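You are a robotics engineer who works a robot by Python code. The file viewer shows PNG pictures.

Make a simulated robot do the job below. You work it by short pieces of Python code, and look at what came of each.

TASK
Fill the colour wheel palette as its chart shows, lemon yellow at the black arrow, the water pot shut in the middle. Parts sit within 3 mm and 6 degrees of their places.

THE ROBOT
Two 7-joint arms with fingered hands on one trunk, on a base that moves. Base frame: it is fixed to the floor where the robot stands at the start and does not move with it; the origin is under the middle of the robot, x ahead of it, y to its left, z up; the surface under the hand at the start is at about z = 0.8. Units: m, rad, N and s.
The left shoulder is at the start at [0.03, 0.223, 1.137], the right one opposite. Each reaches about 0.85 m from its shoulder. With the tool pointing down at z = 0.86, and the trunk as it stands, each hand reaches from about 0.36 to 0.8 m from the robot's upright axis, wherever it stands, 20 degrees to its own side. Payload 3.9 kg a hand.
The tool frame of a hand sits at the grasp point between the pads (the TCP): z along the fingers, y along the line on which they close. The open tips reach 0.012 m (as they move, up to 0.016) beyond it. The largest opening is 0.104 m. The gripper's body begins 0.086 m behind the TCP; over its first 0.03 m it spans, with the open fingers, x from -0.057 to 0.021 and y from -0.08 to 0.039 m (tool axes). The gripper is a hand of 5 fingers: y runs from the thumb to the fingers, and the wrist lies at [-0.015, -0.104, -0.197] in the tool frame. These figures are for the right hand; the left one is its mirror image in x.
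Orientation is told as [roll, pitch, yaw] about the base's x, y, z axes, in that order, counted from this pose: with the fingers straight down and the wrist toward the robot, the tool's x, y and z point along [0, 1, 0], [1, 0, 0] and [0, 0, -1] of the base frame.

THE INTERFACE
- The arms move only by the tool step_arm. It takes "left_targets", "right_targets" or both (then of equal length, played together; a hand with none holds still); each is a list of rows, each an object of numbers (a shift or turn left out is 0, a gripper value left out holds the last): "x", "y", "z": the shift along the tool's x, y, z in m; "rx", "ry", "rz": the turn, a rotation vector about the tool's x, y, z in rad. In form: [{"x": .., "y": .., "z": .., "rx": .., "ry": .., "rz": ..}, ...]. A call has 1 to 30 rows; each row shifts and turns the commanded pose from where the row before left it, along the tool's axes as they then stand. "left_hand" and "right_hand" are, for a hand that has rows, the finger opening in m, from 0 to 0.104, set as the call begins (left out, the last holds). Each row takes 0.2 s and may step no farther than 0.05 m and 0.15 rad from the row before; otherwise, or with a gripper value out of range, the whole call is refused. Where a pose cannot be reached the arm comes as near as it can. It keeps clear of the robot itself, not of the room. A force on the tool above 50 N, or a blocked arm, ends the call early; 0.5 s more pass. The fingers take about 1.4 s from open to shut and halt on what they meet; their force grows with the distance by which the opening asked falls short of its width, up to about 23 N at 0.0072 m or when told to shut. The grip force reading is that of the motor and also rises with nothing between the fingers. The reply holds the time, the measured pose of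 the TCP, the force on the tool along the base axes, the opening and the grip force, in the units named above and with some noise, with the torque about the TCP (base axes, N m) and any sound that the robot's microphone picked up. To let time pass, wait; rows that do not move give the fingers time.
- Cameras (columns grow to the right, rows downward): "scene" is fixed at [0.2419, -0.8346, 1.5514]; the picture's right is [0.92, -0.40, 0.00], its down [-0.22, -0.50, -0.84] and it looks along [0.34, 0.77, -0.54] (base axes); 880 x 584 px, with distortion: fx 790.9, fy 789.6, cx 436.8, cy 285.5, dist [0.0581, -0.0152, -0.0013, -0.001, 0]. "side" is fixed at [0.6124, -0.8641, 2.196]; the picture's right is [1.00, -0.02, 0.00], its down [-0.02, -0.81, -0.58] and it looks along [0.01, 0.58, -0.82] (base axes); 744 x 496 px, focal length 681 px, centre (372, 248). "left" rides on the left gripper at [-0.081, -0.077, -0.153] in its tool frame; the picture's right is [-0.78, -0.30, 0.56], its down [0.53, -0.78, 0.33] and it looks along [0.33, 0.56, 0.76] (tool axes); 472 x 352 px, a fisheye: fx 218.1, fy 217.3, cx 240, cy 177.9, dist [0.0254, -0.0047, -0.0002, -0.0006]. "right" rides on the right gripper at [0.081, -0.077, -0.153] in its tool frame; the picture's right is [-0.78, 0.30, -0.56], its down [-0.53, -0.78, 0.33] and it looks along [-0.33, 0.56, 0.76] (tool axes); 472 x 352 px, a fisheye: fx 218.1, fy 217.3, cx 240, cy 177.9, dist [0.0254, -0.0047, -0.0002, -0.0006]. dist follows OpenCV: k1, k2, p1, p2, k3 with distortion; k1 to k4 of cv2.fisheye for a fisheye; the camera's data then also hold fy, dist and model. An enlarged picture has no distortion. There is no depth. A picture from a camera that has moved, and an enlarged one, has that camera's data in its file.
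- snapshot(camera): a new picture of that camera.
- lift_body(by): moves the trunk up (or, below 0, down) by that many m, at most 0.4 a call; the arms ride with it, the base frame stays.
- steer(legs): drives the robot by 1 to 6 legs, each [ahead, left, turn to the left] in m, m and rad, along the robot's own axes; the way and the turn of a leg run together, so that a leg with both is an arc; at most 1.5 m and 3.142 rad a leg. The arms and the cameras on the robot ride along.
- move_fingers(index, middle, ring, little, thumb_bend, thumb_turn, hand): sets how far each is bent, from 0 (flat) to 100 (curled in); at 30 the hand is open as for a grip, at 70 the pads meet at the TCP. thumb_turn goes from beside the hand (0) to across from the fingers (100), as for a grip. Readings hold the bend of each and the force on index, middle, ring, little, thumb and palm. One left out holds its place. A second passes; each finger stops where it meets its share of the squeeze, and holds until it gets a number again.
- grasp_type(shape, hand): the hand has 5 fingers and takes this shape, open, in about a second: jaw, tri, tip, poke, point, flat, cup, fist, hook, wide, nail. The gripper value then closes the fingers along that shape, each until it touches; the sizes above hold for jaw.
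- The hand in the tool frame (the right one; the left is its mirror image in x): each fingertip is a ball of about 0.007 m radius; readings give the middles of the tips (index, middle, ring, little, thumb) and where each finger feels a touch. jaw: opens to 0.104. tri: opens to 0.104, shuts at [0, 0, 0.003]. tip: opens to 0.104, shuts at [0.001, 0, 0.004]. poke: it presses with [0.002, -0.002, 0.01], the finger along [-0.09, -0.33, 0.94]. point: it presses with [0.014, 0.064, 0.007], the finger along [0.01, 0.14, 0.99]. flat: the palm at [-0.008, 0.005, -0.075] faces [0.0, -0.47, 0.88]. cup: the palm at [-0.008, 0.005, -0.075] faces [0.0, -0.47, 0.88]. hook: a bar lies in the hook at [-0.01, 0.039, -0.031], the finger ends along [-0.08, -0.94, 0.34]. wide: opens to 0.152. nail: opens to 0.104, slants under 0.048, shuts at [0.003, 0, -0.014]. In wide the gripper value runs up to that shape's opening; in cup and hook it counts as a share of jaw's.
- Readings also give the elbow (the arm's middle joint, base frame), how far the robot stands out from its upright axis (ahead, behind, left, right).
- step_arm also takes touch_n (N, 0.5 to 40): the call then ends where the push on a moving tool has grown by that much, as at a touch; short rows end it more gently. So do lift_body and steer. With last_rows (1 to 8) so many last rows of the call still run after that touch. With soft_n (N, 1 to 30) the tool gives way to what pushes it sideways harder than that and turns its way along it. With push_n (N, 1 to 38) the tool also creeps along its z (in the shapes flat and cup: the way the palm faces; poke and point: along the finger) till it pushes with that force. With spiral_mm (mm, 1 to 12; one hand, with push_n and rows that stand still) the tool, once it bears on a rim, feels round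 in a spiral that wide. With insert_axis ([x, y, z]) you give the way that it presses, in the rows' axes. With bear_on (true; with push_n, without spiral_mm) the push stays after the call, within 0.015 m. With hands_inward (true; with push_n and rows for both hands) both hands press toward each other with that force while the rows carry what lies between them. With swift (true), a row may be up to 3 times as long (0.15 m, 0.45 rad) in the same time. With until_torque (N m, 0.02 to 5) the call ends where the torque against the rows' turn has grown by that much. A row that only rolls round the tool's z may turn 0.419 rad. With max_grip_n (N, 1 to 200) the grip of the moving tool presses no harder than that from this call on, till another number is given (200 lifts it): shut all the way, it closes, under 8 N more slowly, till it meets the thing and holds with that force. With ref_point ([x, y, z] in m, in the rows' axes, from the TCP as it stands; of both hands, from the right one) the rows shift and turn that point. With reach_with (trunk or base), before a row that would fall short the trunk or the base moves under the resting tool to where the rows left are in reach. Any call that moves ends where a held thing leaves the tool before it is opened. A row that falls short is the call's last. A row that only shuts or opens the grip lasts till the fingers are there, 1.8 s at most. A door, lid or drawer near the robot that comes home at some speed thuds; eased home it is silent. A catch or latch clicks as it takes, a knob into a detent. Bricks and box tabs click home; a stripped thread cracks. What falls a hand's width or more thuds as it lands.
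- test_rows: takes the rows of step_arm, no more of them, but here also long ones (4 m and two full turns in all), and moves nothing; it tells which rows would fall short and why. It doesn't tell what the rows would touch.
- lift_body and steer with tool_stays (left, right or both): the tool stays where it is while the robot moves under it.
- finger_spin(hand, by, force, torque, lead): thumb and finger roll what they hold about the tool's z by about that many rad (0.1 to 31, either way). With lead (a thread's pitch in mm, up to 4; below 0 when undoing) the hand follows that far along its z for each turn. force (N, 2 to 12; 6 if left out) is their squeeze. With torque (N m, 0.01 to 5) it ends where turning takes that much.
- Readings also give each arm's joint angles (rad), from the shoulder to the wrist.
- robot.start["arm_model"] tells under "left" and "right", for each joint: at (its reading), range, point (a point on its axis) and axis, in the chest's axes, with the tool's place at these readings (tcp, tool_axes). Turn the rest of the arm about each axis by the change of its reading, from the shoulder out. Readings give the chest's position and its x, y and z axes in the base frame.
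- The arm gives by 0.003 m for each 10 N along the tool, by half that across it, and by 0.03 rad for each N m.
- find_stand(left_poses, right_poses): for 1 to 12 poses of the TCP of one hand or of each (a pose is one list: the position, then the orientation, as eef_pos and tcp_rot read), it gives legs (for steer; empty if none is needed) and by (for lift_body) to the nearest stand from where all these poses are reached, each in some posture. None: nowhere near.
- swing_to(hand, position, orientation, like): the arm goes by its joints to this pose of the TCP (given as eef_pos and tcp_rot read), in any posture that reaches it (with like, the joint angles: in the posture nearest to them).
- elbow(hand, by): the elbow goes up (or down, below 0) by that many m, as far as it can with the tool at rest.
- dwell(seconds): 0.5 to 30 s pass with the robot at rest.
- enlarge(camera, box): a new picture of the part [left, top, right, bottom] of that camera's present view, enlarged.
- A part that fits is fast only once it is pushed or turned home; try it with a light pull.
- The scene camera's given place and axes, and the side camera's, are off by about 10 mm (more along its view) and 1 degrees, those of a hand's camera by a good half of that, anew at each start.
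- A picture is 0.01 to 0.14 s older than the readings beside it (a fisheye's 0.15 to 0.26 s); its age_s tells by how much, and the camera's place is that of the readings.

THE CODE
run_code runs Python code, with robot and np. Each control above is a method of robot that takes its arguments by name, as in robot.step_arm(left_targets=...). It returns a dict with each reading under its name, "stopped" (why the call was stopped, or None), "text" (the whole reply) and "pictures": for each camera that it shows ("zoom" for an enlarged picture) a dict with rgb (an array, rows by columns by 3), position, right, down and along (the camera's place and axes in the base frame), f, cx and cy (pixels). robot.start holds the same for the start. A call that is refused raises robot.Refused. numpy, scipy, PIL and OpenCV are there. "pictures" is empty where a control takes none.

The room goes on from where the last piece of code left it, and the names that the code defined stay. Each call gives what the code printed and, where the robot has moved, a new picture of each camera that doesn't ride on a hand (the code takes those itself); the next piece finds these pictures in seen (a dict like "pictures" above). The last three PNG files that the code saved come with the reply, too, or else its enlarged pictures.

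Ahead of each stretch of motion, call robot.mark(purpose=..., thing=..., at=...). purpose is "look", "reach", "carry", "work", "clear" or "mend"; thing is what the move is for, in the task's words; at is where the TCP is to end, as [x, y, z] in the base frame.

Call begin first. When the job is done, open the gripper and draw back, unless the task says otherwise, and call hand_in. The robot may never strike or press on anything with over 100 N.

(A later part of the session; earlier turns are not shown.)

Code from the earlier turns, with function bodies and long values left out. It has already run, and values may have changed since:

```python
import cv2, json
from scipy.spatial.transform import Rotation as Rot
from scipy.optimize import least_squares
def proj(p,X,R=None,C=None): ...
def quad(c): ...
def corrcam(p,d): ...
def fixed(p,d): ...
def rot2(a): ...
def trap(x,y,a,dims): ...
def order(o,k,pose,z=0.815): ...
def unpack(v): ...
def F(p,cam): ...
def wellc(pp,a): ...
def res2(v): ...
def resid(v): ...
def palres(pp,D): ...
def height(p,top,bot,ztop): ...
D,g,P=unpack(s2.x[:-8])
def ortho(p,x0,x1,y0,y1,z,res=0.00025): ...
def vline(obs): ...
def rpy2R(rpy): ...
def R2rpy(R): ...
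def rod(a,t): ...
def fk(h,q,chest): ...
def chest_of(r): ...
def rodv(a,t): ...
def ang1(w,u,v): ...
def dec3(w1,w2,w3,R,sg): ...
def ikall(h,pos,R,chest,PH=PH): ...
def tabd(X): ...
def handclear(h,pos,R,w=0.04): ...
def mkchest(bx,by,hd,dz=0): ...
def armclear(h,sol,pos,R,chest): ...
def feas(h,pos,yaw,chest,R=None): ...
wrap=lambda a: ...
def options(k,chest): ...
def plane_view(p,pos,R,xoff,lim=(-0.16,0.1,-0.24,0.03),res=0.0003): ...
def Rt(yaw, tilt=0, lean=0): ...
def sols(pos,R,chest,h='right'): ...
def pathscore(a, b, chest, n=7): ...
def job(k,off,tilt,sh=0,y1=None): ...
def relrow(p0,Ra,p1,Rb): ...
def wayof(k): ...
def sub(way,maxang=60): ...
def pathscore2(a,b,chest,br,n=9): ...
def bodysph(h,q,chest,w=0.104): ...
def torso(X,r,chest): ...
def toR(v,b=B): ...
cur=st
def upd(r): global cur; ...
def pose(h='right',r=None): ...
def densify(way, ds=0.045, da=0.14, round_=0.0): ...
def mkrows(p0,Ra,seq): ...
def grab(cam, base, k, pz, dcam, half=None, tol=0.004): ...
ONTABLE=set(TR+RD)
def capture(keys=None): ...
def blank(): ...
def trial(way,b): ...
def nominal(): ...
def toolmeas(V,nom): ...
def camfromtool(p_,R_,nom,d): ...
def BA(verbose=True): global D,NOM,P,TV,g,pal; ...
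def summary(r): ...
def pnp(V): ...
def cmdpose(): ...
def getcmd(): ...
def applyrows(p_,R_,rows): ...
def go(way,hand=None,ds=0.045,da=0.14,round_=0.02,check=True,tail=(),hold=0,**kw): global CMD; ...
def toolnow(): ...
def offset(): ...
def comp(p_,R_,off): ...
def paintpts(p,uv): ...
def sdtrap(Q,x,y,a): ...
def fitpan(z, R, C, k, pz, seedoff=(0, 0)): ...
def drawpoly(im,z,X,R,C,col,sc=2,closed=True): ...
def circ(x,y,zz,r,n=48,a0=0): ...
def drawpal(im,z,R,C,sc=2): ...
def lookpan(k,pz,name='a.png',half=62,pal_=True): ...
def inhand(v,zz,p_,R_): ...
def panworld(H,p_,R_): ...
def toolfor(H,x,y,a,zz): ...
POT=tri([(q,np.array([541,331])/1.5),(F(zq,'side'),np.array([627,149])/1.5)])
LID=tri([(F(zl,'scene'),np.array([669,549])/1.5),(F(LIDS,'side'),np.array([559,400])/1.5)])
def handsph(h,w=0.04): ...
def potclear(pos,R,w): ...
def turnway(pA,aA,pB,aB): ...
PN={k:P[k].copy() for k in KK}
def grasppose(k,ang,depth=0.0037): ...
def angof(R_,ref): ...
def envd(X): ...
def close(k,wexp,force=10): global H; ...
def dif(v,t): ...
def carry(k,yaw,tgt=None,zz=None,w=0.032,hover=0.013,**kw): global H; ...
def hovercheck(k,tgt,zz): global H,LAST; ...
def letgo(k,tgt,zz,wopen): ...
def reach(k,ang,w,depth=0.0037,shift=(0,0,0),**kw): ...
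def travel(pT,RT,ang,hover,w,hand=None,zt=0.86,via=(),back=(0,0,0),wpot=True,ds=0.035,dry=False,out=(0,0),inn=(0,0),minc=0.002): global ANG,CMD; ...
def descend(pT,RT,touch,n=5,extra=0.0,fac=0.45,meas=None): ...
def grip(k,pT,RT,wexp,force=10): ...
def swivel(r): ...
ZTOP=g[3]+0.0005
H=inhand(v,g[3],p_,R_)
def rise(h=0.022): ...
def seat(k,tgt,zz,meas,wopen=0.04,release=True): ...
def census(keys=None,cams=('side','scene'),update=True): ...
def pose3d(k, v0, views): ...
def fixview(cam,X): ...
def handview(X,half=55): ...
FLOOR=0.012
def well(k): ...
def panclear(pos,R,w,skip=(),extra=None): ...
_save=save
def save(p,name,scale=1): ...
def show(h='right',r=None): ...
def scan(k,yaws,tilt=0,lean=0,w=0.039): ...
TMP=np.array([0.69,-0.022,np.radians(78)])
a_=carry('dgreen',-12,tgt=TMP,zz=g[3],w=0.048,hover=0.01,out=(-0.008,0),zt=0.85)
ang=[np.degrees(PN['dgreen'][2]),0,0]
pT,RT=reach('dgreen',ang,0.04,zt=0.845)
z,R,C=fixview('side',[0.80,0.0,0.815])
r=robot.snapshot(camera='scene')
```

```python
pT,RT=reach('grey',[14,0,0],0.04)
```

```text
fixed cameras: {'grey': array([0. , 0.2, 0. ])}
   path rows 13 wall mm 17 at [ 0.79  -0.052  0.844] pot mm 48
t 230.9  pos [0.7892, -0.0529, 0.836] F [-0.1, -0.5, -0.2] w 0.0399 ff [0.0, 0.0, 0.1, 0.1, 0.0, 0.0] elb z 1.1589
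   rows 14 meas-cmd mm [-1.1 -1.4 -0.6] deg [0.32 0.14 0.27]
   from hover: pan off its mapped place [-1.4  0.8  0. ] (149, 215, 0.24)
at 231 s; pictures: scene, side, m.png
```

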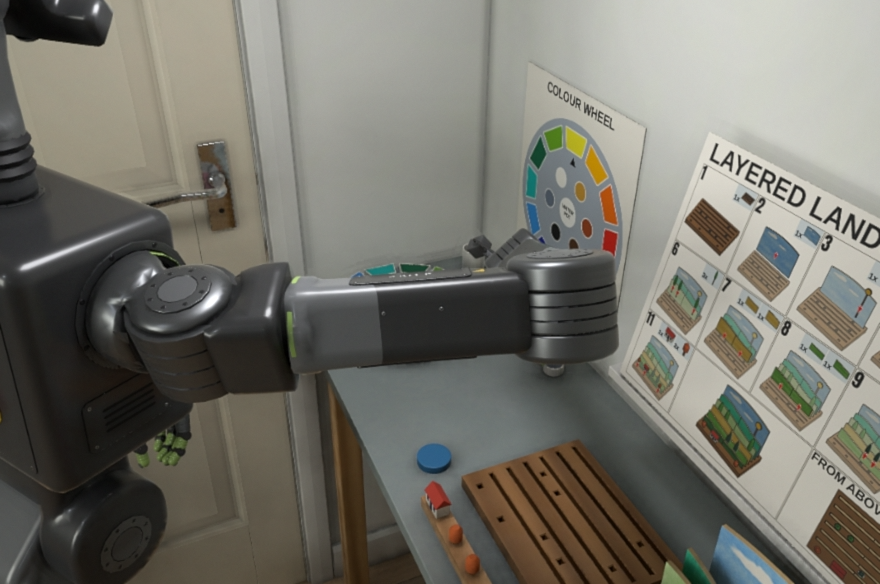

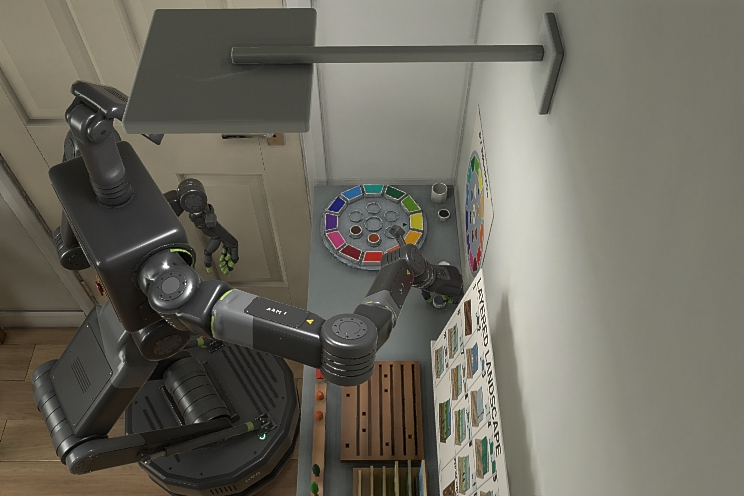

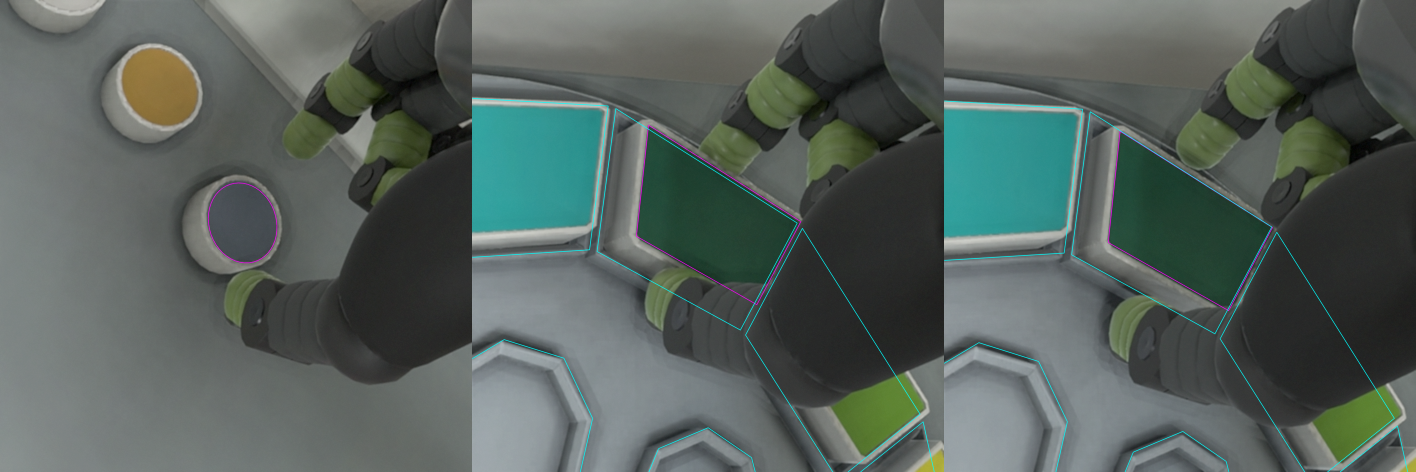

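```python
v,n_,q=pose3d('dgreen',np.r_[well('dgreen'),g[3]+FLOOR],[(*fixview('side',np.r_[well('dgreen')[:2],0.827]),(0,0))]); print('dgreen',dif(v[:3],well('dgreen')),(v[3]-g[3]-FLOOR)*1000,np.degrees(v[4:6]))
grip('grey',pT,RT,0.0265)
print(H['t'])
```

```text
dgreen [-0.  -1.1  0.1] 0.8769318576879008 [-0.5191  0.3303]
t 232.4  pos [0.7898, -0.0505, 0.8143] F [0.1, -0.2, -0.1] w 0.0399 ff [0.0, 0.0, 0.1, 0.1, 0.1, 0.0] elb z 1.147
   rows 6 meas-cmd mm [-0.9  0.9 -0.7] deg [-0.12  0.09  0.36]
   grasp err (tool mm) [1.2 0.2 1.8]
t 233.6  pos [0.7899, -0.0504, 0.8146] F [-1.1, 0.5, -0.3] w 0.0263 ff [9.1, 0.1, 0.1, 0.0, 8.9, 0.0] elb z 1.147
   rows 1 meas-cmd mm [-0.8  1.  -0.4] deg [-0.09 -0.02  0.36]
   pan moved [-0.8  0.8  0. ] (145, 207, 0.21) in hand [ 0.2 -1.7 -1. ] touch [[0.0016, 0.014, 0.0041], None, None, None, [0.0003, -0.0155, 0.0028]]
[ 0.0002 -0.0017 -0.001 ]
at 234 s; pictures: scene, side, m.png
```

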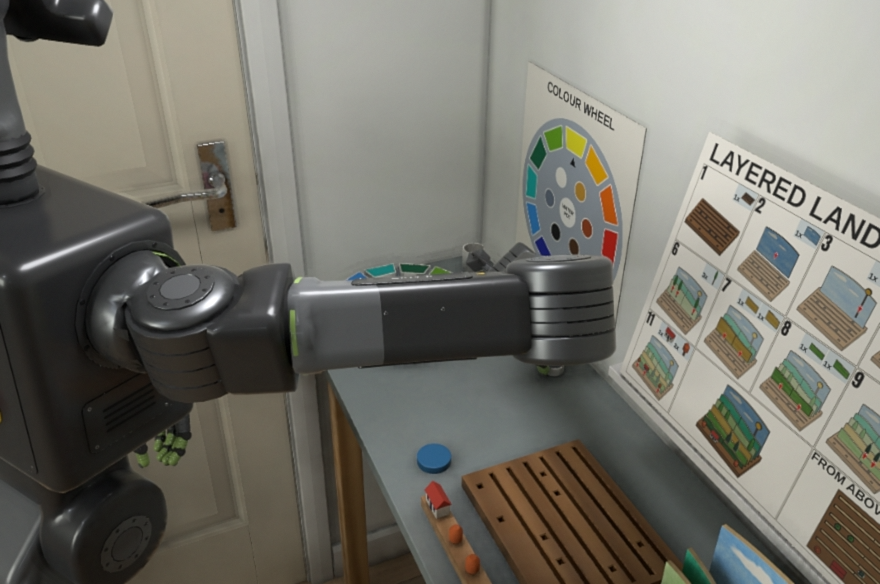

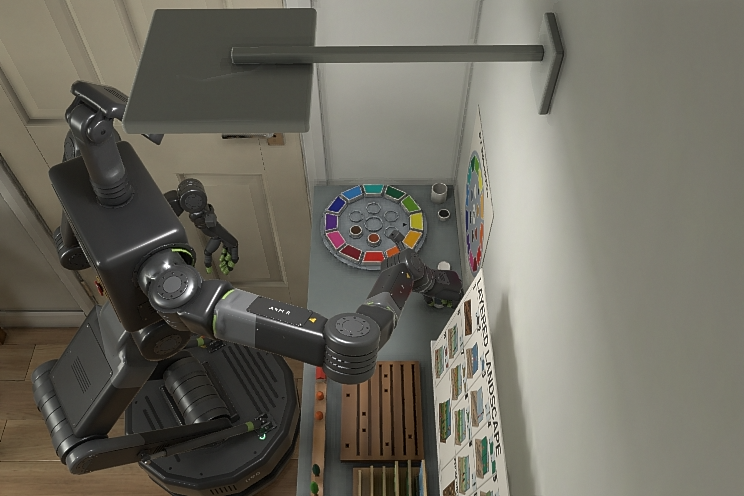

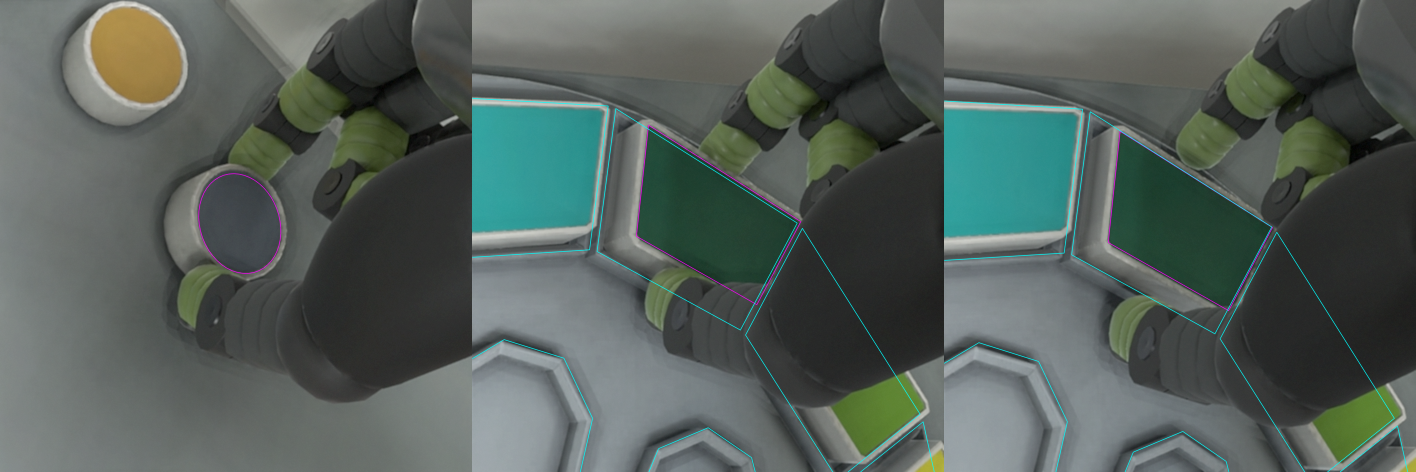

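```python
a_=carry('grey',28)
```

```text
path rows 13 wall mm 17 at [ 0.791 -0.051  0.823] pot mm 113
t 237.3  pos [0.6438, 0.2301, 0.8379] F [0.5, -0.8, -0.3] w 0.0256 ff [9.3, 0.1, 0.0, 0.0, 9.4, 0.0] elb z 1.1515
   rows 14 meas-cmd mm [ 0.8  0.1 -1.1] deg [0.16 0.   0.13]
   slip [0.3 0.7 0. ] (78, 154, 0.17) off well [1.5 0.9 0.2] z 0.8393
at 237 s; pictures: scene, side, m.png
```

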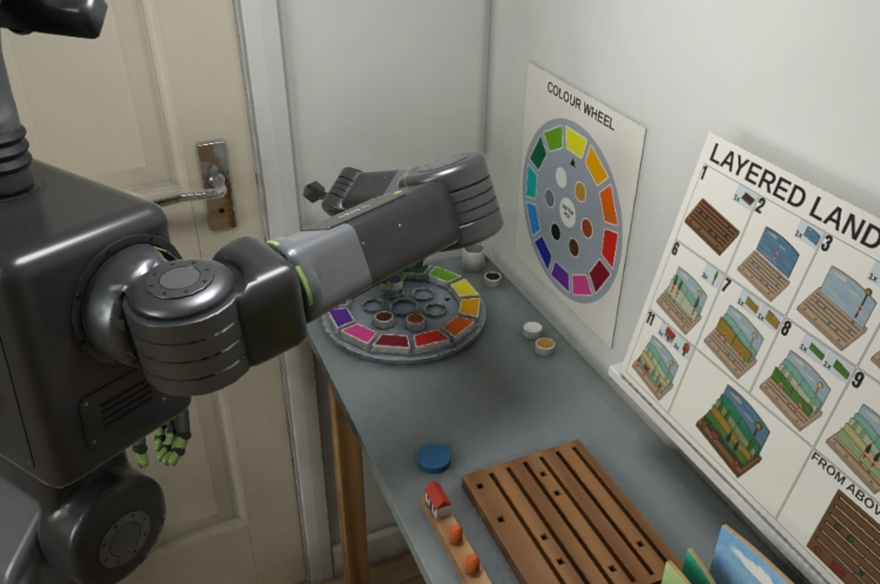

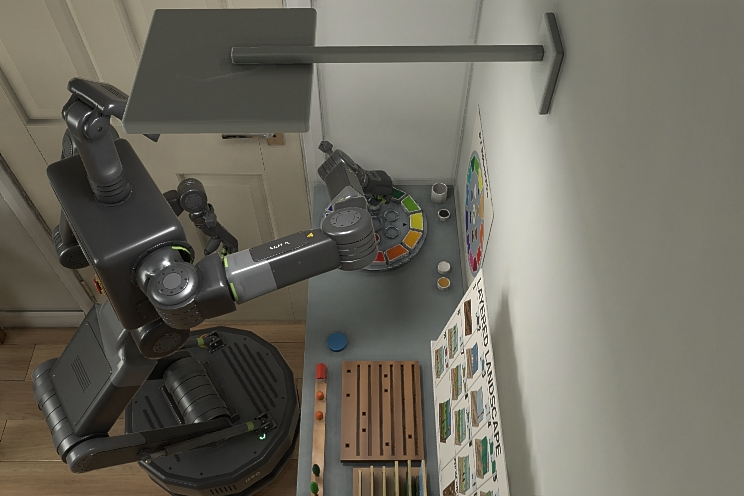

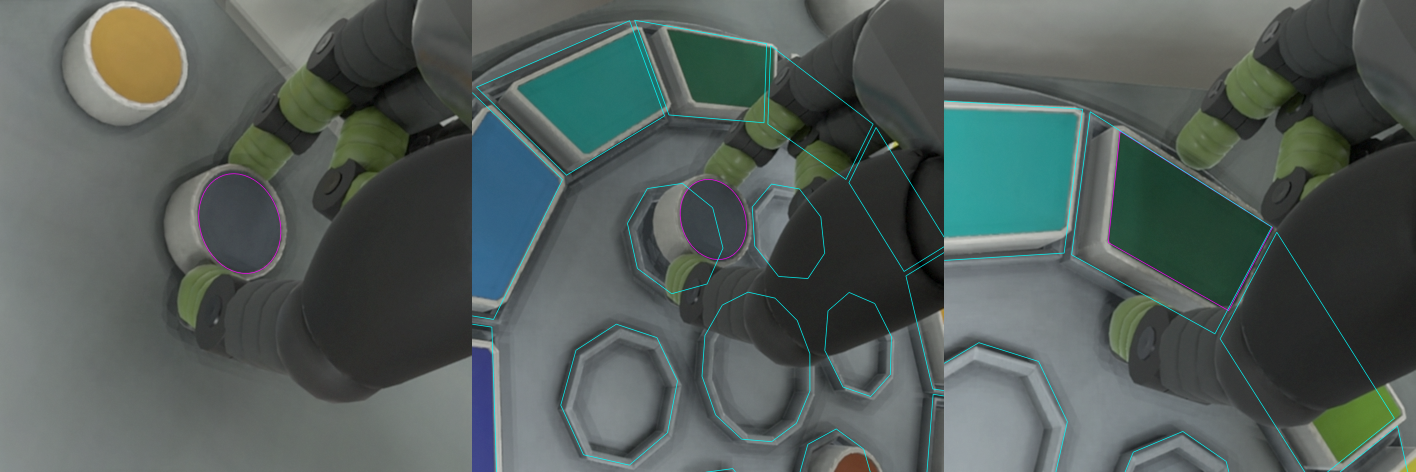

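```python
print(H['t'],cur['right_touch'])
H['t']=H['t']+[-0.0001,0.0002,0]
seat('grey',*a_,wopen=0.04)
for k in ['ochre','white']:
    for t in [0,15,20,25,30]:
        ONT=set(ONTABLE)
        if k=='white': ONTABLE.discard('ochre'); so=PN['ochre'].copy(); PN['ochre']=well('ochre')
        print('tilt',t); scan(k,[15,30,45,60,90] if t else [5,15],t)
        if k=='white': PN['ochre']=so; ONTABLE.update(ONT)
```

```text
[ 0.0007 -0.0011 -0.001 ] [[0.0007, 0.014, 0.0037], None, None, None, [0.0006, -0.0166, 0.0029]]
t 238.7  pos [0.6406, 0.2298, 0.8278] F [-0.9, -0.9, 1.7] w 0.0256 ff [10.4, 0.0, 0.0, 0.0, 10.1, 0.0] elb z 1.1424
   rows 6 meas-cmd mm [-1.3  0.6  1.6] deg [ 0.12 -0.11  0.23]
   at seat: off [-1.8  0.5  0.2] above seat 1.8 mm (106, 206, 0.18) slip [-0.1  0.1  0. ]
t 240.3  pos [0.6406, 0.23, 0.8273] F [-0.4, 0.4, -0.2] w 0.0397 ff [0.1, 0.0, 0.0, 0.0, 0.1, 0.1] elb z 1.1446
   rows 1 meas-cmd mm [-1.3  0.8  1.1] deg [ 0.07 -0.    0.23]
   released: off [-1.5 -0.3  0. ] (130, 263, 0.23)
tilt 0
ochre 5 pick (np.float64(25.5), 'white') wall 2 pot 216 | place (np.float64(3.0), 'sienna') wall 87
ochre 15 pick (np.float64(20.7), 'white') wall 4 pot 226 | place (np.float64(-0.0), 'sienna') wall 105
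tilt 15
ochre 15 pick (np.float64(18.7), 'white') wall 7 pot 196 | place (np.float64(0.7), 'sienna') wall 66
ochre 30 pick (np.float64(10.3), 'white') wall 4 pot 201 | place (np.float64(-1.5), 'sienna') wall 99
ochre 45 pick (np.float64(2.4), 'white') wall 1 pot 200 | place (np.float64(0.6), 'sienna') wall 123
ochre 60 pick (np.float64(-3.8), 'white') wall 0 pot 200 | place (np.float64(5.6), 'sienna') wall 122
ochre 90 pick (np.float64(-5.7), 'white') wall 7 pot 204 | place (np.float64(14.1), 'orange') wall 128
tilt 20
ochre 15 pick (np.float64(17.9), 'white') wall 8 pot 184 | place (np.float64(0.9), 'sienna') wall 55
ochre 30 pick (np.float64(9.3), 'white') wall 7 pot 196 | place (np.float64(-1.5), 'sienna') wall 89
ochre 45 pick (np.float64(1.4), 'white') wall 5 pot 196 | place (np.float64(0.3), 'sienna') wall 126
ochre 60 pick (np.float64(-4.4), 'white') wall 5 pot 199 | place (np.float64(4.7), 'sienna') wall 126
ochre 90 pick (np.float64(-5.6), 'white') wall 12 pot 205 | place (np.float64(14.5), 'orange') wall 133
tilt 25
ochre 15 pick (np.float64(16.8), 'white') wall 8 pot 173 | place (np.float64(1.2), 'sienna') wall 45
ochre 30 pick (np.float64(8.0), 'white') wall 10 pot 190 | place (np.float64(-1.6), 'sienna') wall 80
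ochre 45 pick (np.float64(0.4), 'white') wall 8 pot 191 | place (np.float64(-0.3), 'sienna') wall 121
ochre 60 pick (np.float64(-5.0), 'white') wall 9 pot 196 | place (np.float64(3.9), 'sienna') wall 128
ochre 90 pick (np.float64(-5.5), 'white') wall 17 pot 205 | place (np.float64(14.8), 'orange') wall 139
tilt 30
ochre 15 pick (np.float64(15.7), 'white') wall 9 pot 163 | place (np.float64(1.4), 'sienna') wall 36
ochre 30 pick (np.float64(6.8), 'white') wall 12 pot 185 | place (np.float64(-1.6), 'sienna') wall 72
ochre 45 pick (np.float64(-0.6), 'white') wall 12 pot 187 | place (np.float64(-0.9), 'sienna') wall 115
ochre 60 pick (np.float64(-5.6), 'white') wall 14 pot 194 | place (np.float64(3.0), 'sienna') wall 125
ochre 90 pick (np.float64(-5.4), 'white') wall 22 pot 205 | place (np.float64(15.0), 'orange') wall 140
tilt 0
white 5 pick (np.float64(49.0), 'palette') wall -2 pot 183 | place (np.float64(3.0), 'lgreen') wall 35
white 15 pick (np.float64(53.8), 'palette') wall -0 pot 181 | place (np.float64(1.9), 'lgreen') wall 53
tilt 15
white 15 pick (np.float64(49.3), 'palette') wall 3 pot 161 | place (np.float64(0.7), 'lgreen') wall 14
white 30 pick (np.float64(57.3), 'palette') wall 0 pot 157 | place (np.float64(1.1), 'lgreen') wall 47
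white 45 pick (np.float64(55.5), 'orange') wall -3 pot 155 | place (np.float64(3.3), 'lgreen') wall 80
white 60 pick (np.float64(46.2), 'lemon') wall -4 pot 154 | place (np.float64(5.9), 'dgreen') wall 82
white 90 pick (np.float64(44.2), 'orange') wall 3 pot 158 | place (np.float64(-1.4), 'ochre') wall 88
tilt 20
white 15 pick (np.float64(47.7), 'palette') wall 4 pot 152 | place (np.float64(0.2), 'lgreen') wall 3
white 30 pick (np.float64(55.5), 'palette') wall 3 pot 151 | place (np.float64(0.8), 'lgreen') wall 37
white 45 pick (np.float64(54.0), 'lemon') wall 1 pot 150 | place (np.float64(3.3), 'lgreen') wall 76
white 60 pick (np.float64(43.4), 'lemon') wall 1 pot 153 | place (np.float64(5.5), 'dgreen') wall 79
white 90 pick (np.float64(41.8), 'orange') wall 8 pot 159 | place (np.float64(-1.4), 'ochre') wall 88
tilt 25
white 15 pick (np.float64(46.0), 'palette') wall 4 pot 141 | place (np.float64(-0.3), 'lgreen') wall -7
white 30 pick (np.float64(53.6), 'palette') wall 6 pot 145 | place (np.float64(0.5), 'lgreen') wall 28
white 45 pick (np.float64(51.6), 'lemon') wall 5 pot 146 | place (np.float64(3.2), 'lgreen') wall 69
white 60 pick (np.float64(40.5), 'lemon') wall 5 pot 151 | place (np.float64(5.1), 'dgreen') wall 76
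white 90 pick (np.float64(39.3), 'orange') wall 13 pot 159 | place (np.float64(-1.4), 'ochre') wall 88
tilt 30
white 15 pick (np.float64(44.3), 'palette') wall 5 pot 132 | place (np.float64(-0.8), 'lgreen') wall -16
white 30 pick (np.float64(51.8), 'palette') wall 9 pot 140 | place (np.float64(0.1), 'lgreen') wall 20
white 45 pick (np.float64(49.4), 'lemon') wall 8 pot 142 | place (np.float64(3.1), 'lgreen') wall 63
white 60 pick (np.float64(37.8), 'lemon') wall 10 pot 148 | place (np.float64(4.6), 'dgreen') wall 73
white 90 pick (np.float64(36.4), 'palette') wall 19 pot 159 | place (np.float64(-1.4), 'ochre') wall 88
at 240 s; pictures: scene, side, m.png
```

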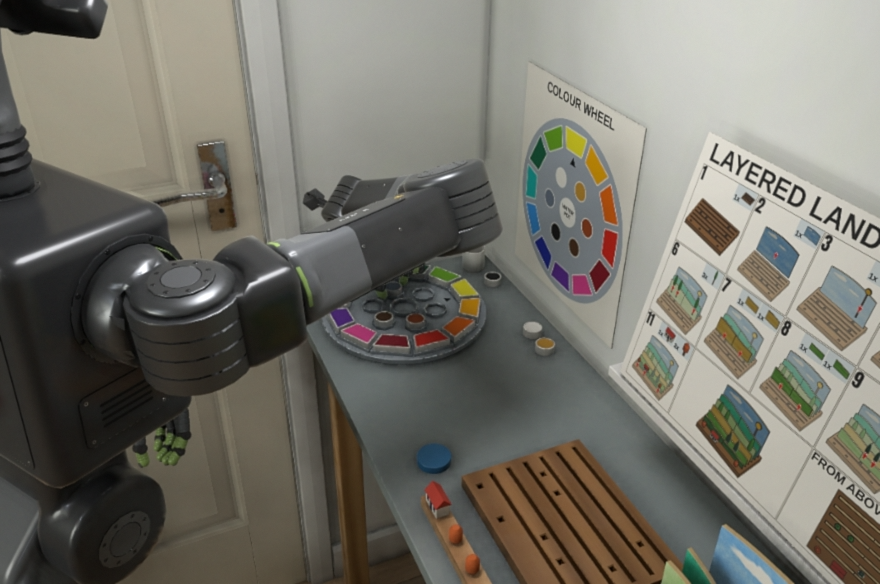

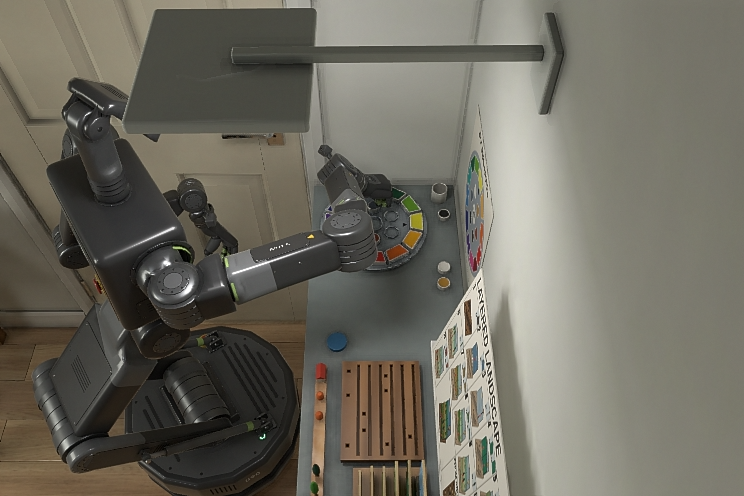

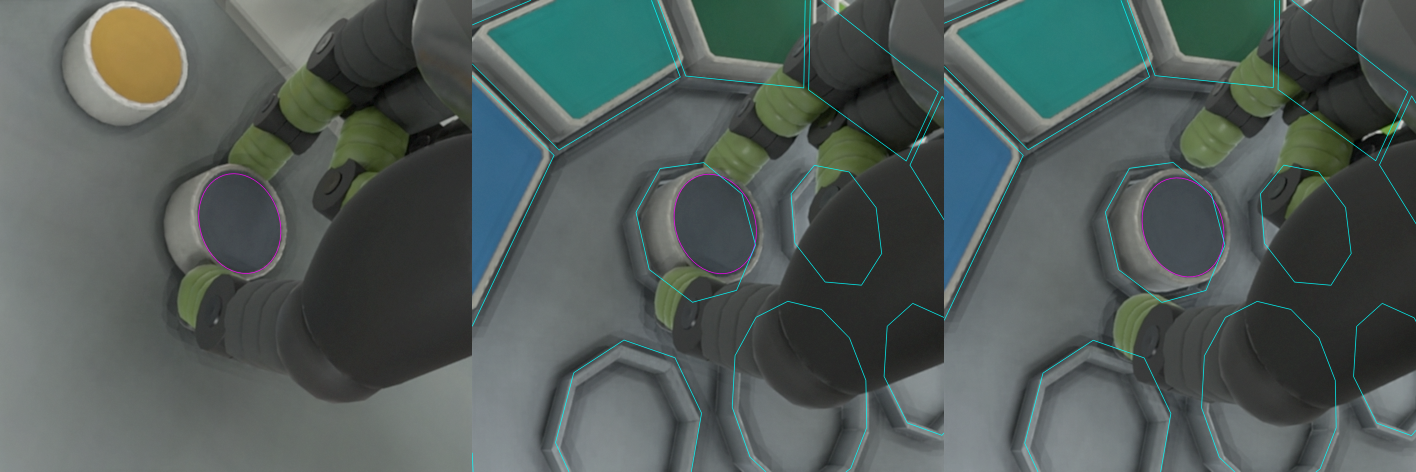

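```python
pT,RT=reach('ochre',[27,27,0],0.039)
def seatcheck(k,cams=('side','scene')):
    views=[(*fixview(c,np.r_[well(k)[:2],0.827]),(0,0)) for c in cams]
    v,n_,q=pose3d(k,np.r_[well(k),g[3]+FLOOR],views); print(k,'off',dif(v[:3],well(k)),'dz %.1f'%((v[3]-g[3]-FLOOR)*1000),'tilt',np.degrees(v[4:6]).round(1),n_,round(q,2)); return views
vw=seatcheck('grey',('side',)); save(vw[0][0],'s1.png')
```

```text
fixed cameras: {'ochre': array([0. , 0.1, 0. ])}
   path rows 12 wall mm 11 at [ 0.804 -0.001  0.843] pot mm 104
t 243.9  pos [0.8048, -0.0023, 0.8367] F [-0.2, 0.4, -0.4] w 0.0392 ff [0.0, 0.0, 0.1, 0.0, 0.0, 0.0] elb z 1.1615
   rows 13 meas-cmd mm [ 1.1 -1.1  0.3] deg [ 0.32  0.16 -0.07]
   from hover: pan off its mapped place [-0.9 -0.5  0. ] (192, 192, 0.21)
grey off [ -0.3 -11.5  -0. ] dz 15.3 tilt [-1.1 -0. ] [148] 1.0
at 244 s; pictures: scene, side, m.png, s1.png
```

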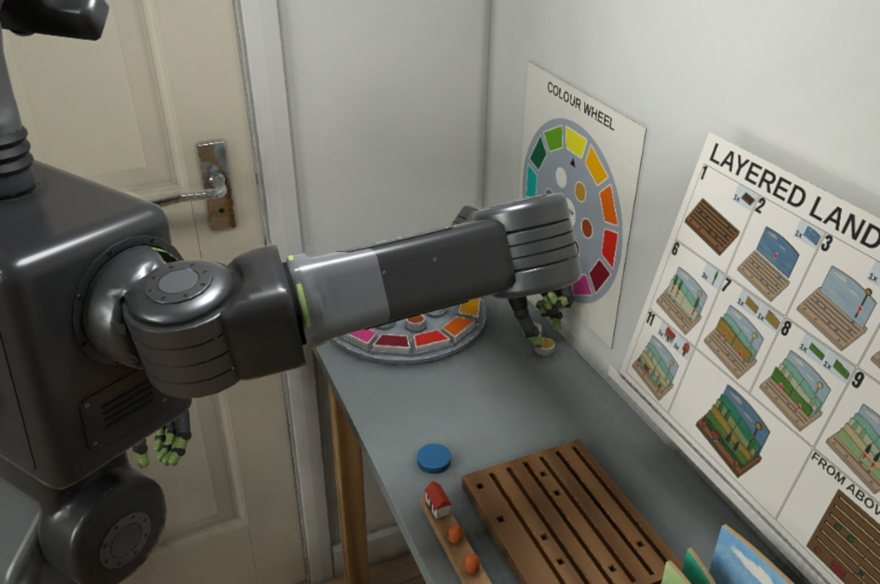

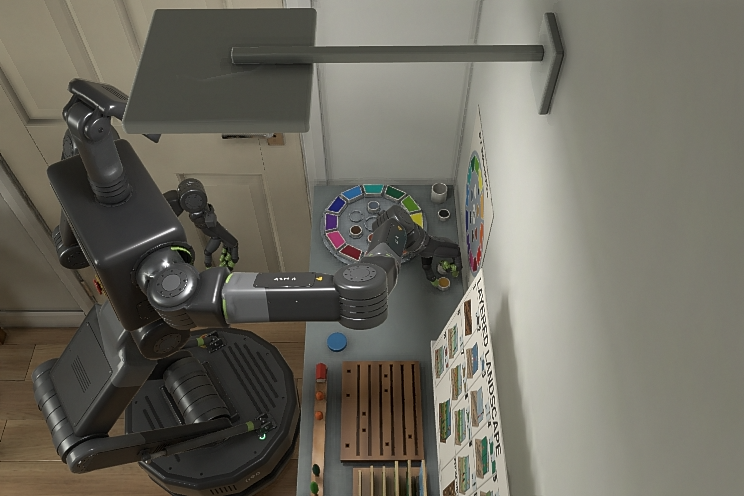

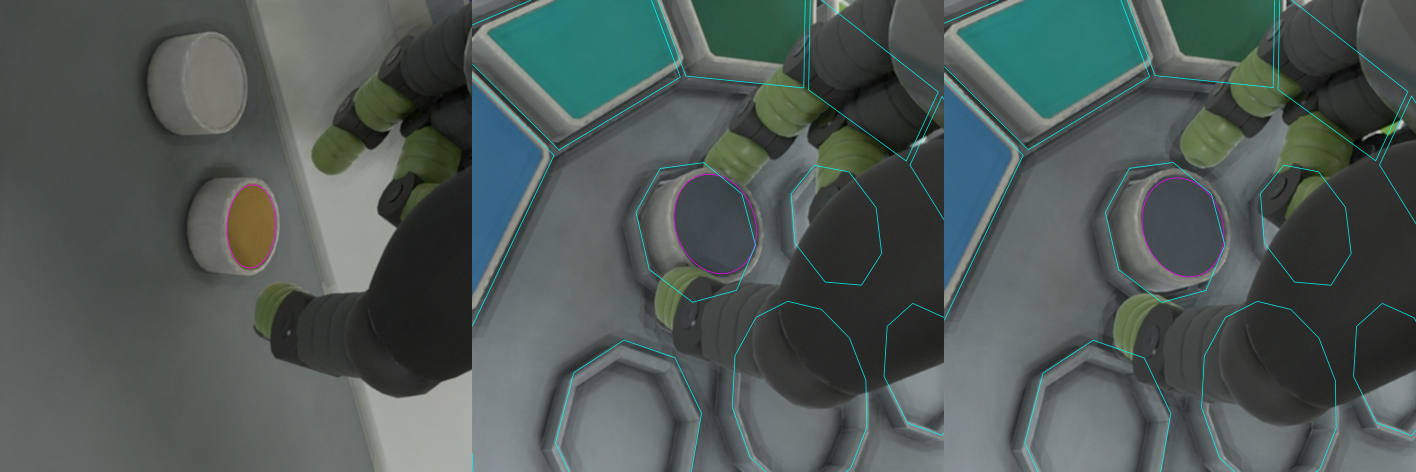

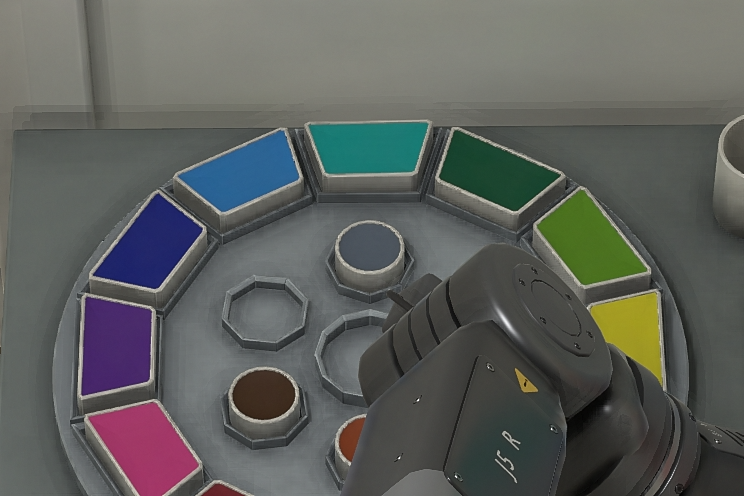

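```python
v,info,_=fitpan(*vw[0],'grey',np.r_[well('grey'),g[3]+FLOOR]); print('grey at seat height',dif(v,well('grey')),info)
grip('ochre',pT,RT,0.0265)
a_=carry('ochre',80)
print(H['t'],cur['right_touch'])
```

```text
Traceback (most recent call last):
  File "code84", line 2, in <module>
    v,info,_=fitpan(*vw[0],'grey',np.r_[well('grey'),g[3]+FLOOR]); print('grey at seat height',dif(v,well('grey')),info)
             ~~~~~~^^^^^^^^^^^^^^^^^^^^^^^^^^^^^^^^^^^^^^^^^^^^^^
  File "code36", line 24, in fitpan
    cc=paintpts(z,proj(z,[pz[0]+seedoff[0],pz[1]+seedoff[1],pz[3]],R,C)[0]); d=raycam(z,cc)@R; Q=(C+d*((pz[3]-C[2])/d[:,2])[:,None])[:,:2]
                          ~~~~~^~~~~~~~~~~
TypeError: can only concatenate str (not "numpy.float64") to str
at 244 s; pictures: none, as the robot has not moved
```

```python
v,info,_=fitpan(*vw[0][:3],'grey',np.r_[well('grey'),g[3]+FLOOR]); print('grey at seat height',dif(v,well('grey')),info)
grip('ochre',pT,RT,0.0265)
a_=carry('ochre',80)
print(H['t'],cur['right_touch'])
```

```text
grey at seat height [-0.1  0.7  0. ] (148, 148, 0.17)
t 245.4  pos [0.8024, -0.0013, 0.8146] F [-1.0, 0.7, -0.9] w 0.0392 ff [0.1, 0.0, 0.0, 0.0, 0.1, 0.0] elb z 1.1464
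   rows 6 meas-cmd mm [-0.8 -0.6  0.2] deg [ 0.06  0.27 -0.05]
   grasp err (tool mm) [ 0.7 -1.   0.9]
t 247.0  pos [0.8023, -0.0012, 0.8147] F [-0.3, 0.7, -0.6] w 0.0264 ff [8.9, 0.0, 0.0, 0.0, 8.9, 0.1] elb z 1.1464
   rows 1 meas-cmd mm [-0.9 -0.5  0.3] deg [ 0.06  0.27 -0.05]
   pan moved [-0.1 -0.4  0. ] (165, 208, 0.27) in hand [-2.   0.   0.2] touch [[-0.0006, 0.0147, 0.0041], None, None, None, [0.0013, -0.0152, 0.002]]
   path rows 10 wall mm 12 at [ 0.803 -0.001  0.822] pot mm 128
t 250.2  pos [0.6821, 0.1507, 0.839] F [-0.5, -0.3, -0.5] w 0.0252 ff [8.8, 0.1, 0.0, 0.1, 8.8, 0.1] elb z 1.1603
   rows 11 meas-cmd mm [-0.7 -0.  -0.3] deg [-0.09  0.24 -0.07]
   slip [-0.5 -0.3  0. ] (92, 146, 0.26) off well [-0.7 -1.  -0.1] z 0.8392
[-0.0016 -0.0004  0.    ] [[-0.0005, 0.0151, 0.0031], None, None, None, [0.0011, -0.015, 0.003]]
at 250 s; pictures: scene, side, m.png
```

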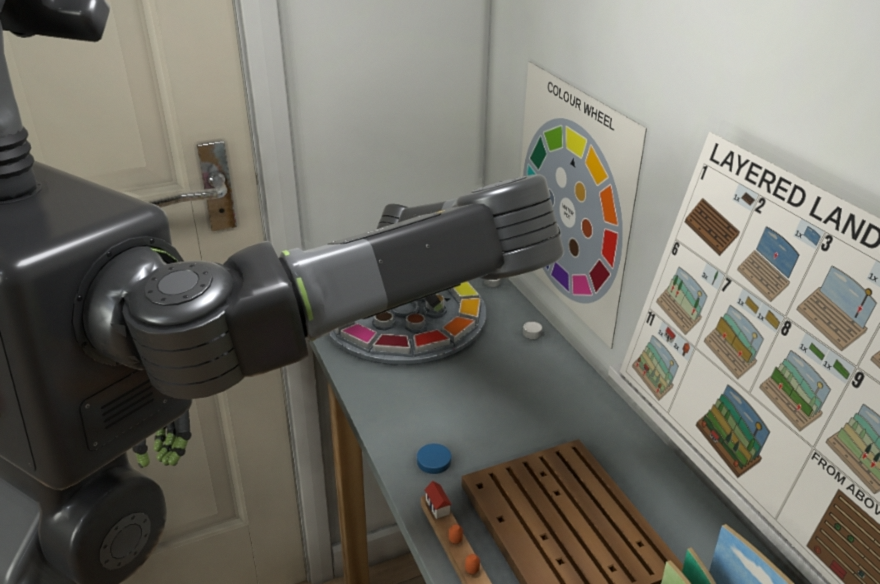

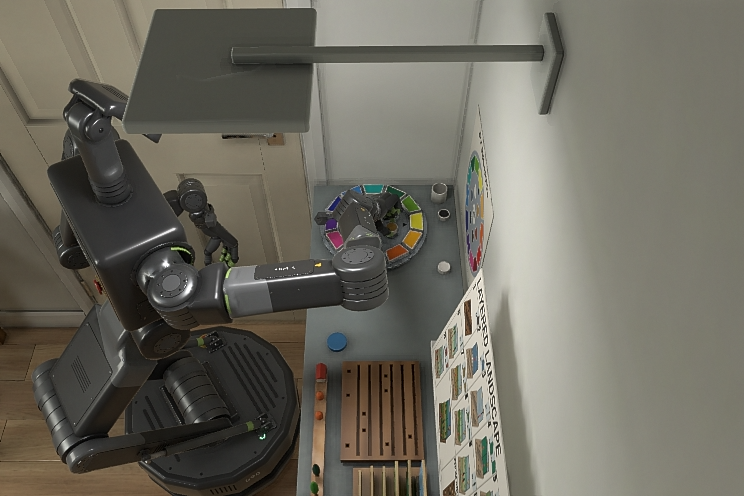

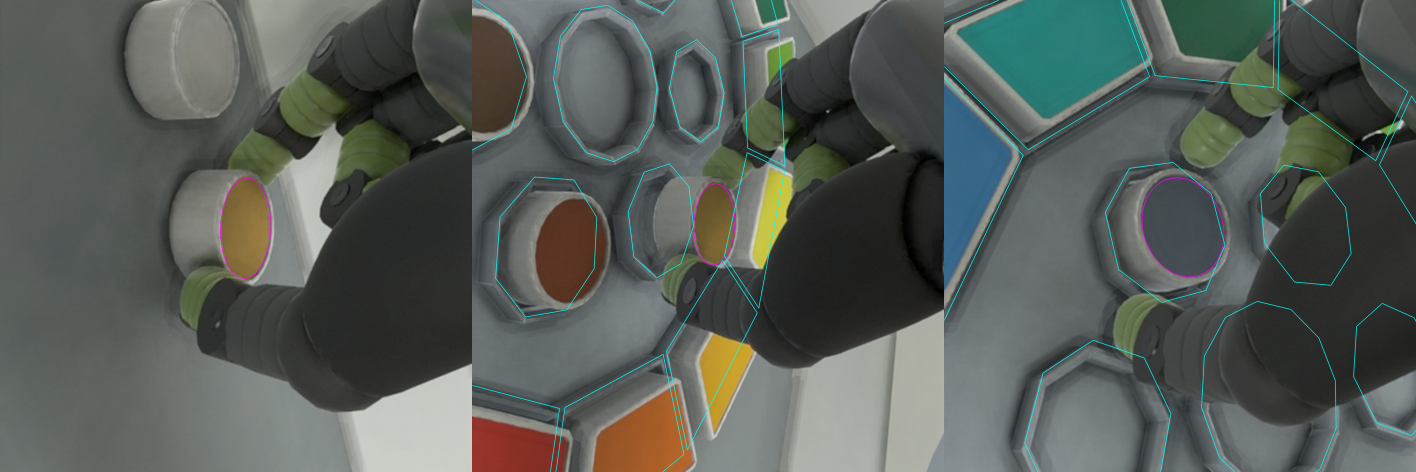

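```python
H['t']=np.array([-0.0014,-0.0002,0.0001])
seat('ochre',*a_,wopen=0.039)
```

```text
t 251.6  pos [0.6843, 0.151, 0.8266] F [0.3, 0.0, 1.1] w 0.0252 ff [9.4, 0.1, 0.0, 0.0, 9.0, 0.0] elb z 1.1555
   rows 6 meas-cmd mm [ 0.8 -0.2 -0.1] deg [ 0.05  0.12 -0.14]
   at seat: off [ 0.7 -0.3 -0.1] above seat 0.1 mm (143, 203, 0.26) slip [0.4 0.  0. ]
t 253.1  pos [0.685, 0.1505, 0.8259] F [-1.3, -0.1, -0.9] w 0.0391 ff [0.1, 0.0, 0.0, 0.0, 0.0, 0.0] elb z 1.1523
   rows 1 meas-cmd mm [ 1.5 -0.7 -0.8] deg [-0.06  0.14 -0.14]
   released: off [ 0.7 -0.9  0. ] (225, 226, 0.23)
at 253 s; pictures: scene, side, m.png
```

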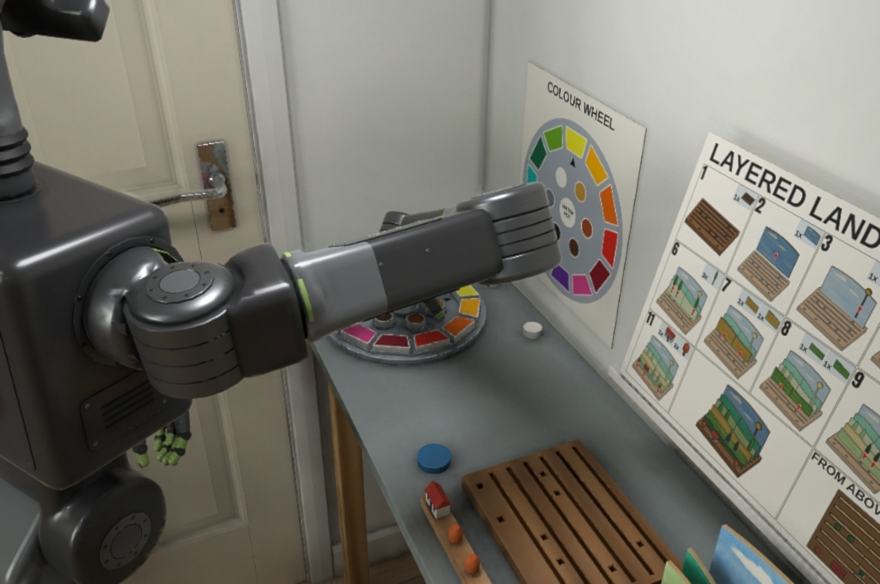

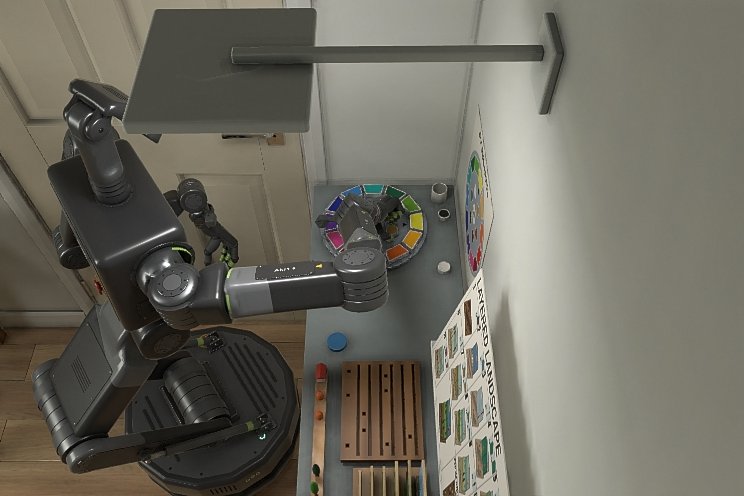

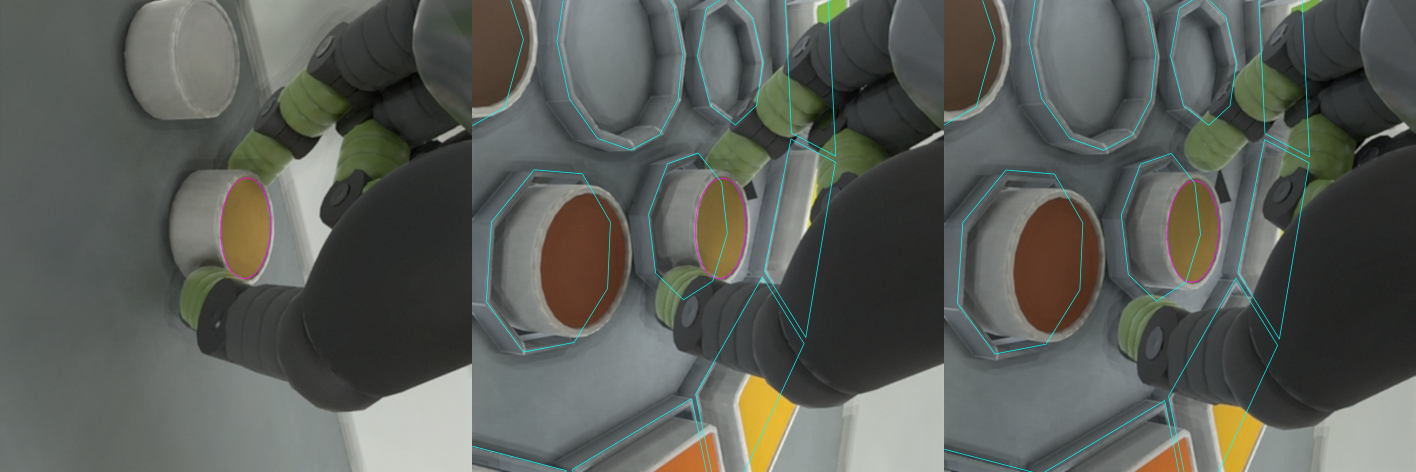

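```python
def cylout(v,r,h,C,n=72,toprim=False):
    # silhouette of an upright (or slightly tipped) cylinder, top centre v[:3]; returns 3D points and outward 3D offsets
    Rw=Rot.from_rotvec([v[3],v[4],0]).as_matrix() if len(v)>3 else np.eye(3); c=np.array(v[:3]); Cl=(C-c)@Rw
    a0=np.arctan2(Cl[1],Cl[0]); d=np.hypot(Cl[0],Cl[1]); ph=np.arccos(min(r/d,1))
    P=[];T=[]
    for a in np.linspace(ph,2*np.pi-ph,n//2)[1:-1]+a0: P.append([r*np.cos(a),r*np.sin(a),0]); T.append([-np.sin(a),np.cos(a),0])
    for a in np.linspace(-ph,ph,n//2)[1:-1]+a0: P.append([r*np.cos(a),r*np.sin(a),-h]); T.append([-np.sin(a),np.cos(a),0])
    for a in(a0+ph,a0-ph):
        for s in np.linspace(0.1,0.9,8): P.append([r*np.cos(a),r*np.sin(a),-h*s]); T.append([0,0,1])
    if toprim:
        for a in np.linspace(-ph,ph,n//2)[1:-1]+a0: P.append([r*np.cos(a),r*np.sin(a),0]); T.append([-np.sin(a),np.cos(a),0])
    return np.array(P)@Rw.T+c,np.array(T)@Rw.T
def edgesearch(z,uv,nn,rng,mask=None):
    lab=cv2.cvtColor(cv2.GaussianBlur(z['rgb'].astype(np.uint8),(0,0),1.0).astype(np.float32)/255,cv2.COLOR_RGB2LAB)
    s=np.arange(-rng-1,rng+1.01,0.5); tg=np.c_[-nn[:,1],nn[:,0]]; prof=0
    for t in(-2,-1,0,1,2):
        X=uv[:,None,:]+nn[:,None,:]*s[None,:,None]+tg[:,None,:]*t-0.5
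        prof=prof+cv2.remap(lab,X[...,0].astype(np.float32),X[...,1].astype(np.float32),cv2.INTER_LINEAR,borderMode=cv2.BORDER_REPLICATE)/5
    G=np.linalg.norm(prof[:,4:]-prof[:,:-4],axis=2); ss=s[2:-2]; G2=G*np.exp(-0.5*(ss/(rng*1.2))**2); i=G2.argmax(1)
    ok=(G[np.arange(len(i)),i]>2.5)&(i>0)&(i<len(ss)-1)
    green=(prof[:,:,1].min(1)<-9)&(prof[:,:,2].max(1)>14); ok&=~green
    return uv+nn*ss[i][:,None],ok
def cylfit(views,v0,r,h,free=(0,1),rngs=(10,5,3),toprim=False,part=None):
    v=np.r_[v0,np.zeros(5-len(v0)),r,h].astype(float); free=list(free)
    for rng in rngs:
        obs=[]
        for z,R,C in views:
            P,T=cylout(v[:5],v[5],v[6],C,toprim=toprim); uv=proj(z,P,R,C); tg=proj(z,P+T*1e-4,R,C)-uv; nn=np.c_[-tg[:,1],tg[:,0]]; nn/=np.linalg.norm(nn,axis=1,keepdims=True)+1e-12
            q,ok=edgesearch(z,uv,nn,rng)
            if part is not None: ok&=part(np.arange(len(ok)))
            obs.append((q,ok,nn))
        def f(x):
            w=v.copy(); w[free]=x; return np.concatenate([((proj(z,cylout(w[:5],w[5],w[6],C,toprim=toprim)[0],R,C)-q)*nn).sum(1)[ok] for (z,R,C),(q,ok,nn) in zip(views,obs)])
        s_=least_squares(f,v[free],loss='cauchy',f_scale=max(0.8,rng/4),x_scale=np.array([1e-3,1e-3,1e-3,.03,.03,1e-3,1e-3])[free]); v[free]=s_.x
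    return v,(int((np.abs(s_.fun)<1.5).sum()),len(s_.fun)),obs
def cylshow(views,v,obs=None,name='s1.png',half=150,pal_=False,toprim=False):
    T_=[]
    for i,(z,R,C) in enumerate(views):
        im=cv2.resize(z['rgb'],None,fx=2,fy=2,interpolation=cv2.INTER_CUBIC); im=np.clip((im/255.)**0.75*255,0,255).astype(np.uint8)
        P,_=cylout(v[:5],v[5],v[6],C,toprim=toprim)
        for u in proj(z,P,R,C): cv2.circle(im,tuple(np.round((u*2-0.5)*8).astype(int)),10,(255,0,255),-1,cv2.LINE_AA,3)
        if pal_: drawpal(im,z,R,C)
        c=np.round(proj(z,[v[0],v[1],v[2]-v[6]/2],R,C)[0]*2).astype(int); hh=half*2; im=cv2.copyMakeBorder(im,hh,hh,hh,hh,cv2.BORDER_CONSTANT)
        T_.append(cv2.resize(im[c[1]:c[1]+2*hh,c[0]:c[0]+2*hh],(500,500),interpolation=cv2.INTER_AREA))
    _save(np.hstack(T_),name)
X=np.r_[PN['white'][:2],ZTOP]; vs=[fixview(c,X) for c in('side','scene')]
vW,n_,obs=cylfit(vs,X,0.015,0.014,free=(0,1,2,5,6)); print('white',vW.round(4),n_); cylshow(vs,vW,half=70)
vs=[fixview(c,LID) for c in('side','scene')]
vL,n_,obs=cylfit(vs,[LID[0],LID[1],0.8115],0.02225,0.010,free=(0,1,2,5,6),toprim=True); print('lid',vL.round(4),n_); cylshow(vs,vL,half=110,name='s2.png',toprim=True)
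vs=[fixview(c,POT-[0,0,0.02]) for c in('side',)]
vP,n_,obs=cylfit(vs,POT,0.02,0.0408,free=(0,1,5,6)); print('pot',vP.round(4),n_); cylshow(vs,vP,half=110,name='s3.png')
```

```text
white [0.8085 0.0436 0.8149 0.     0.     0.0149 0.0133] (160, 166)
lid [ 0.5467 -0.1504  0.8108  0.      0.      0.0224  0.0104] (230, 233)
pot [0.8141 0.2659 0.8424 0.     0.     0.02   0.04  ] (59, 69)
at 253 s; pictures: s1.png, s2.png, s3.png
```

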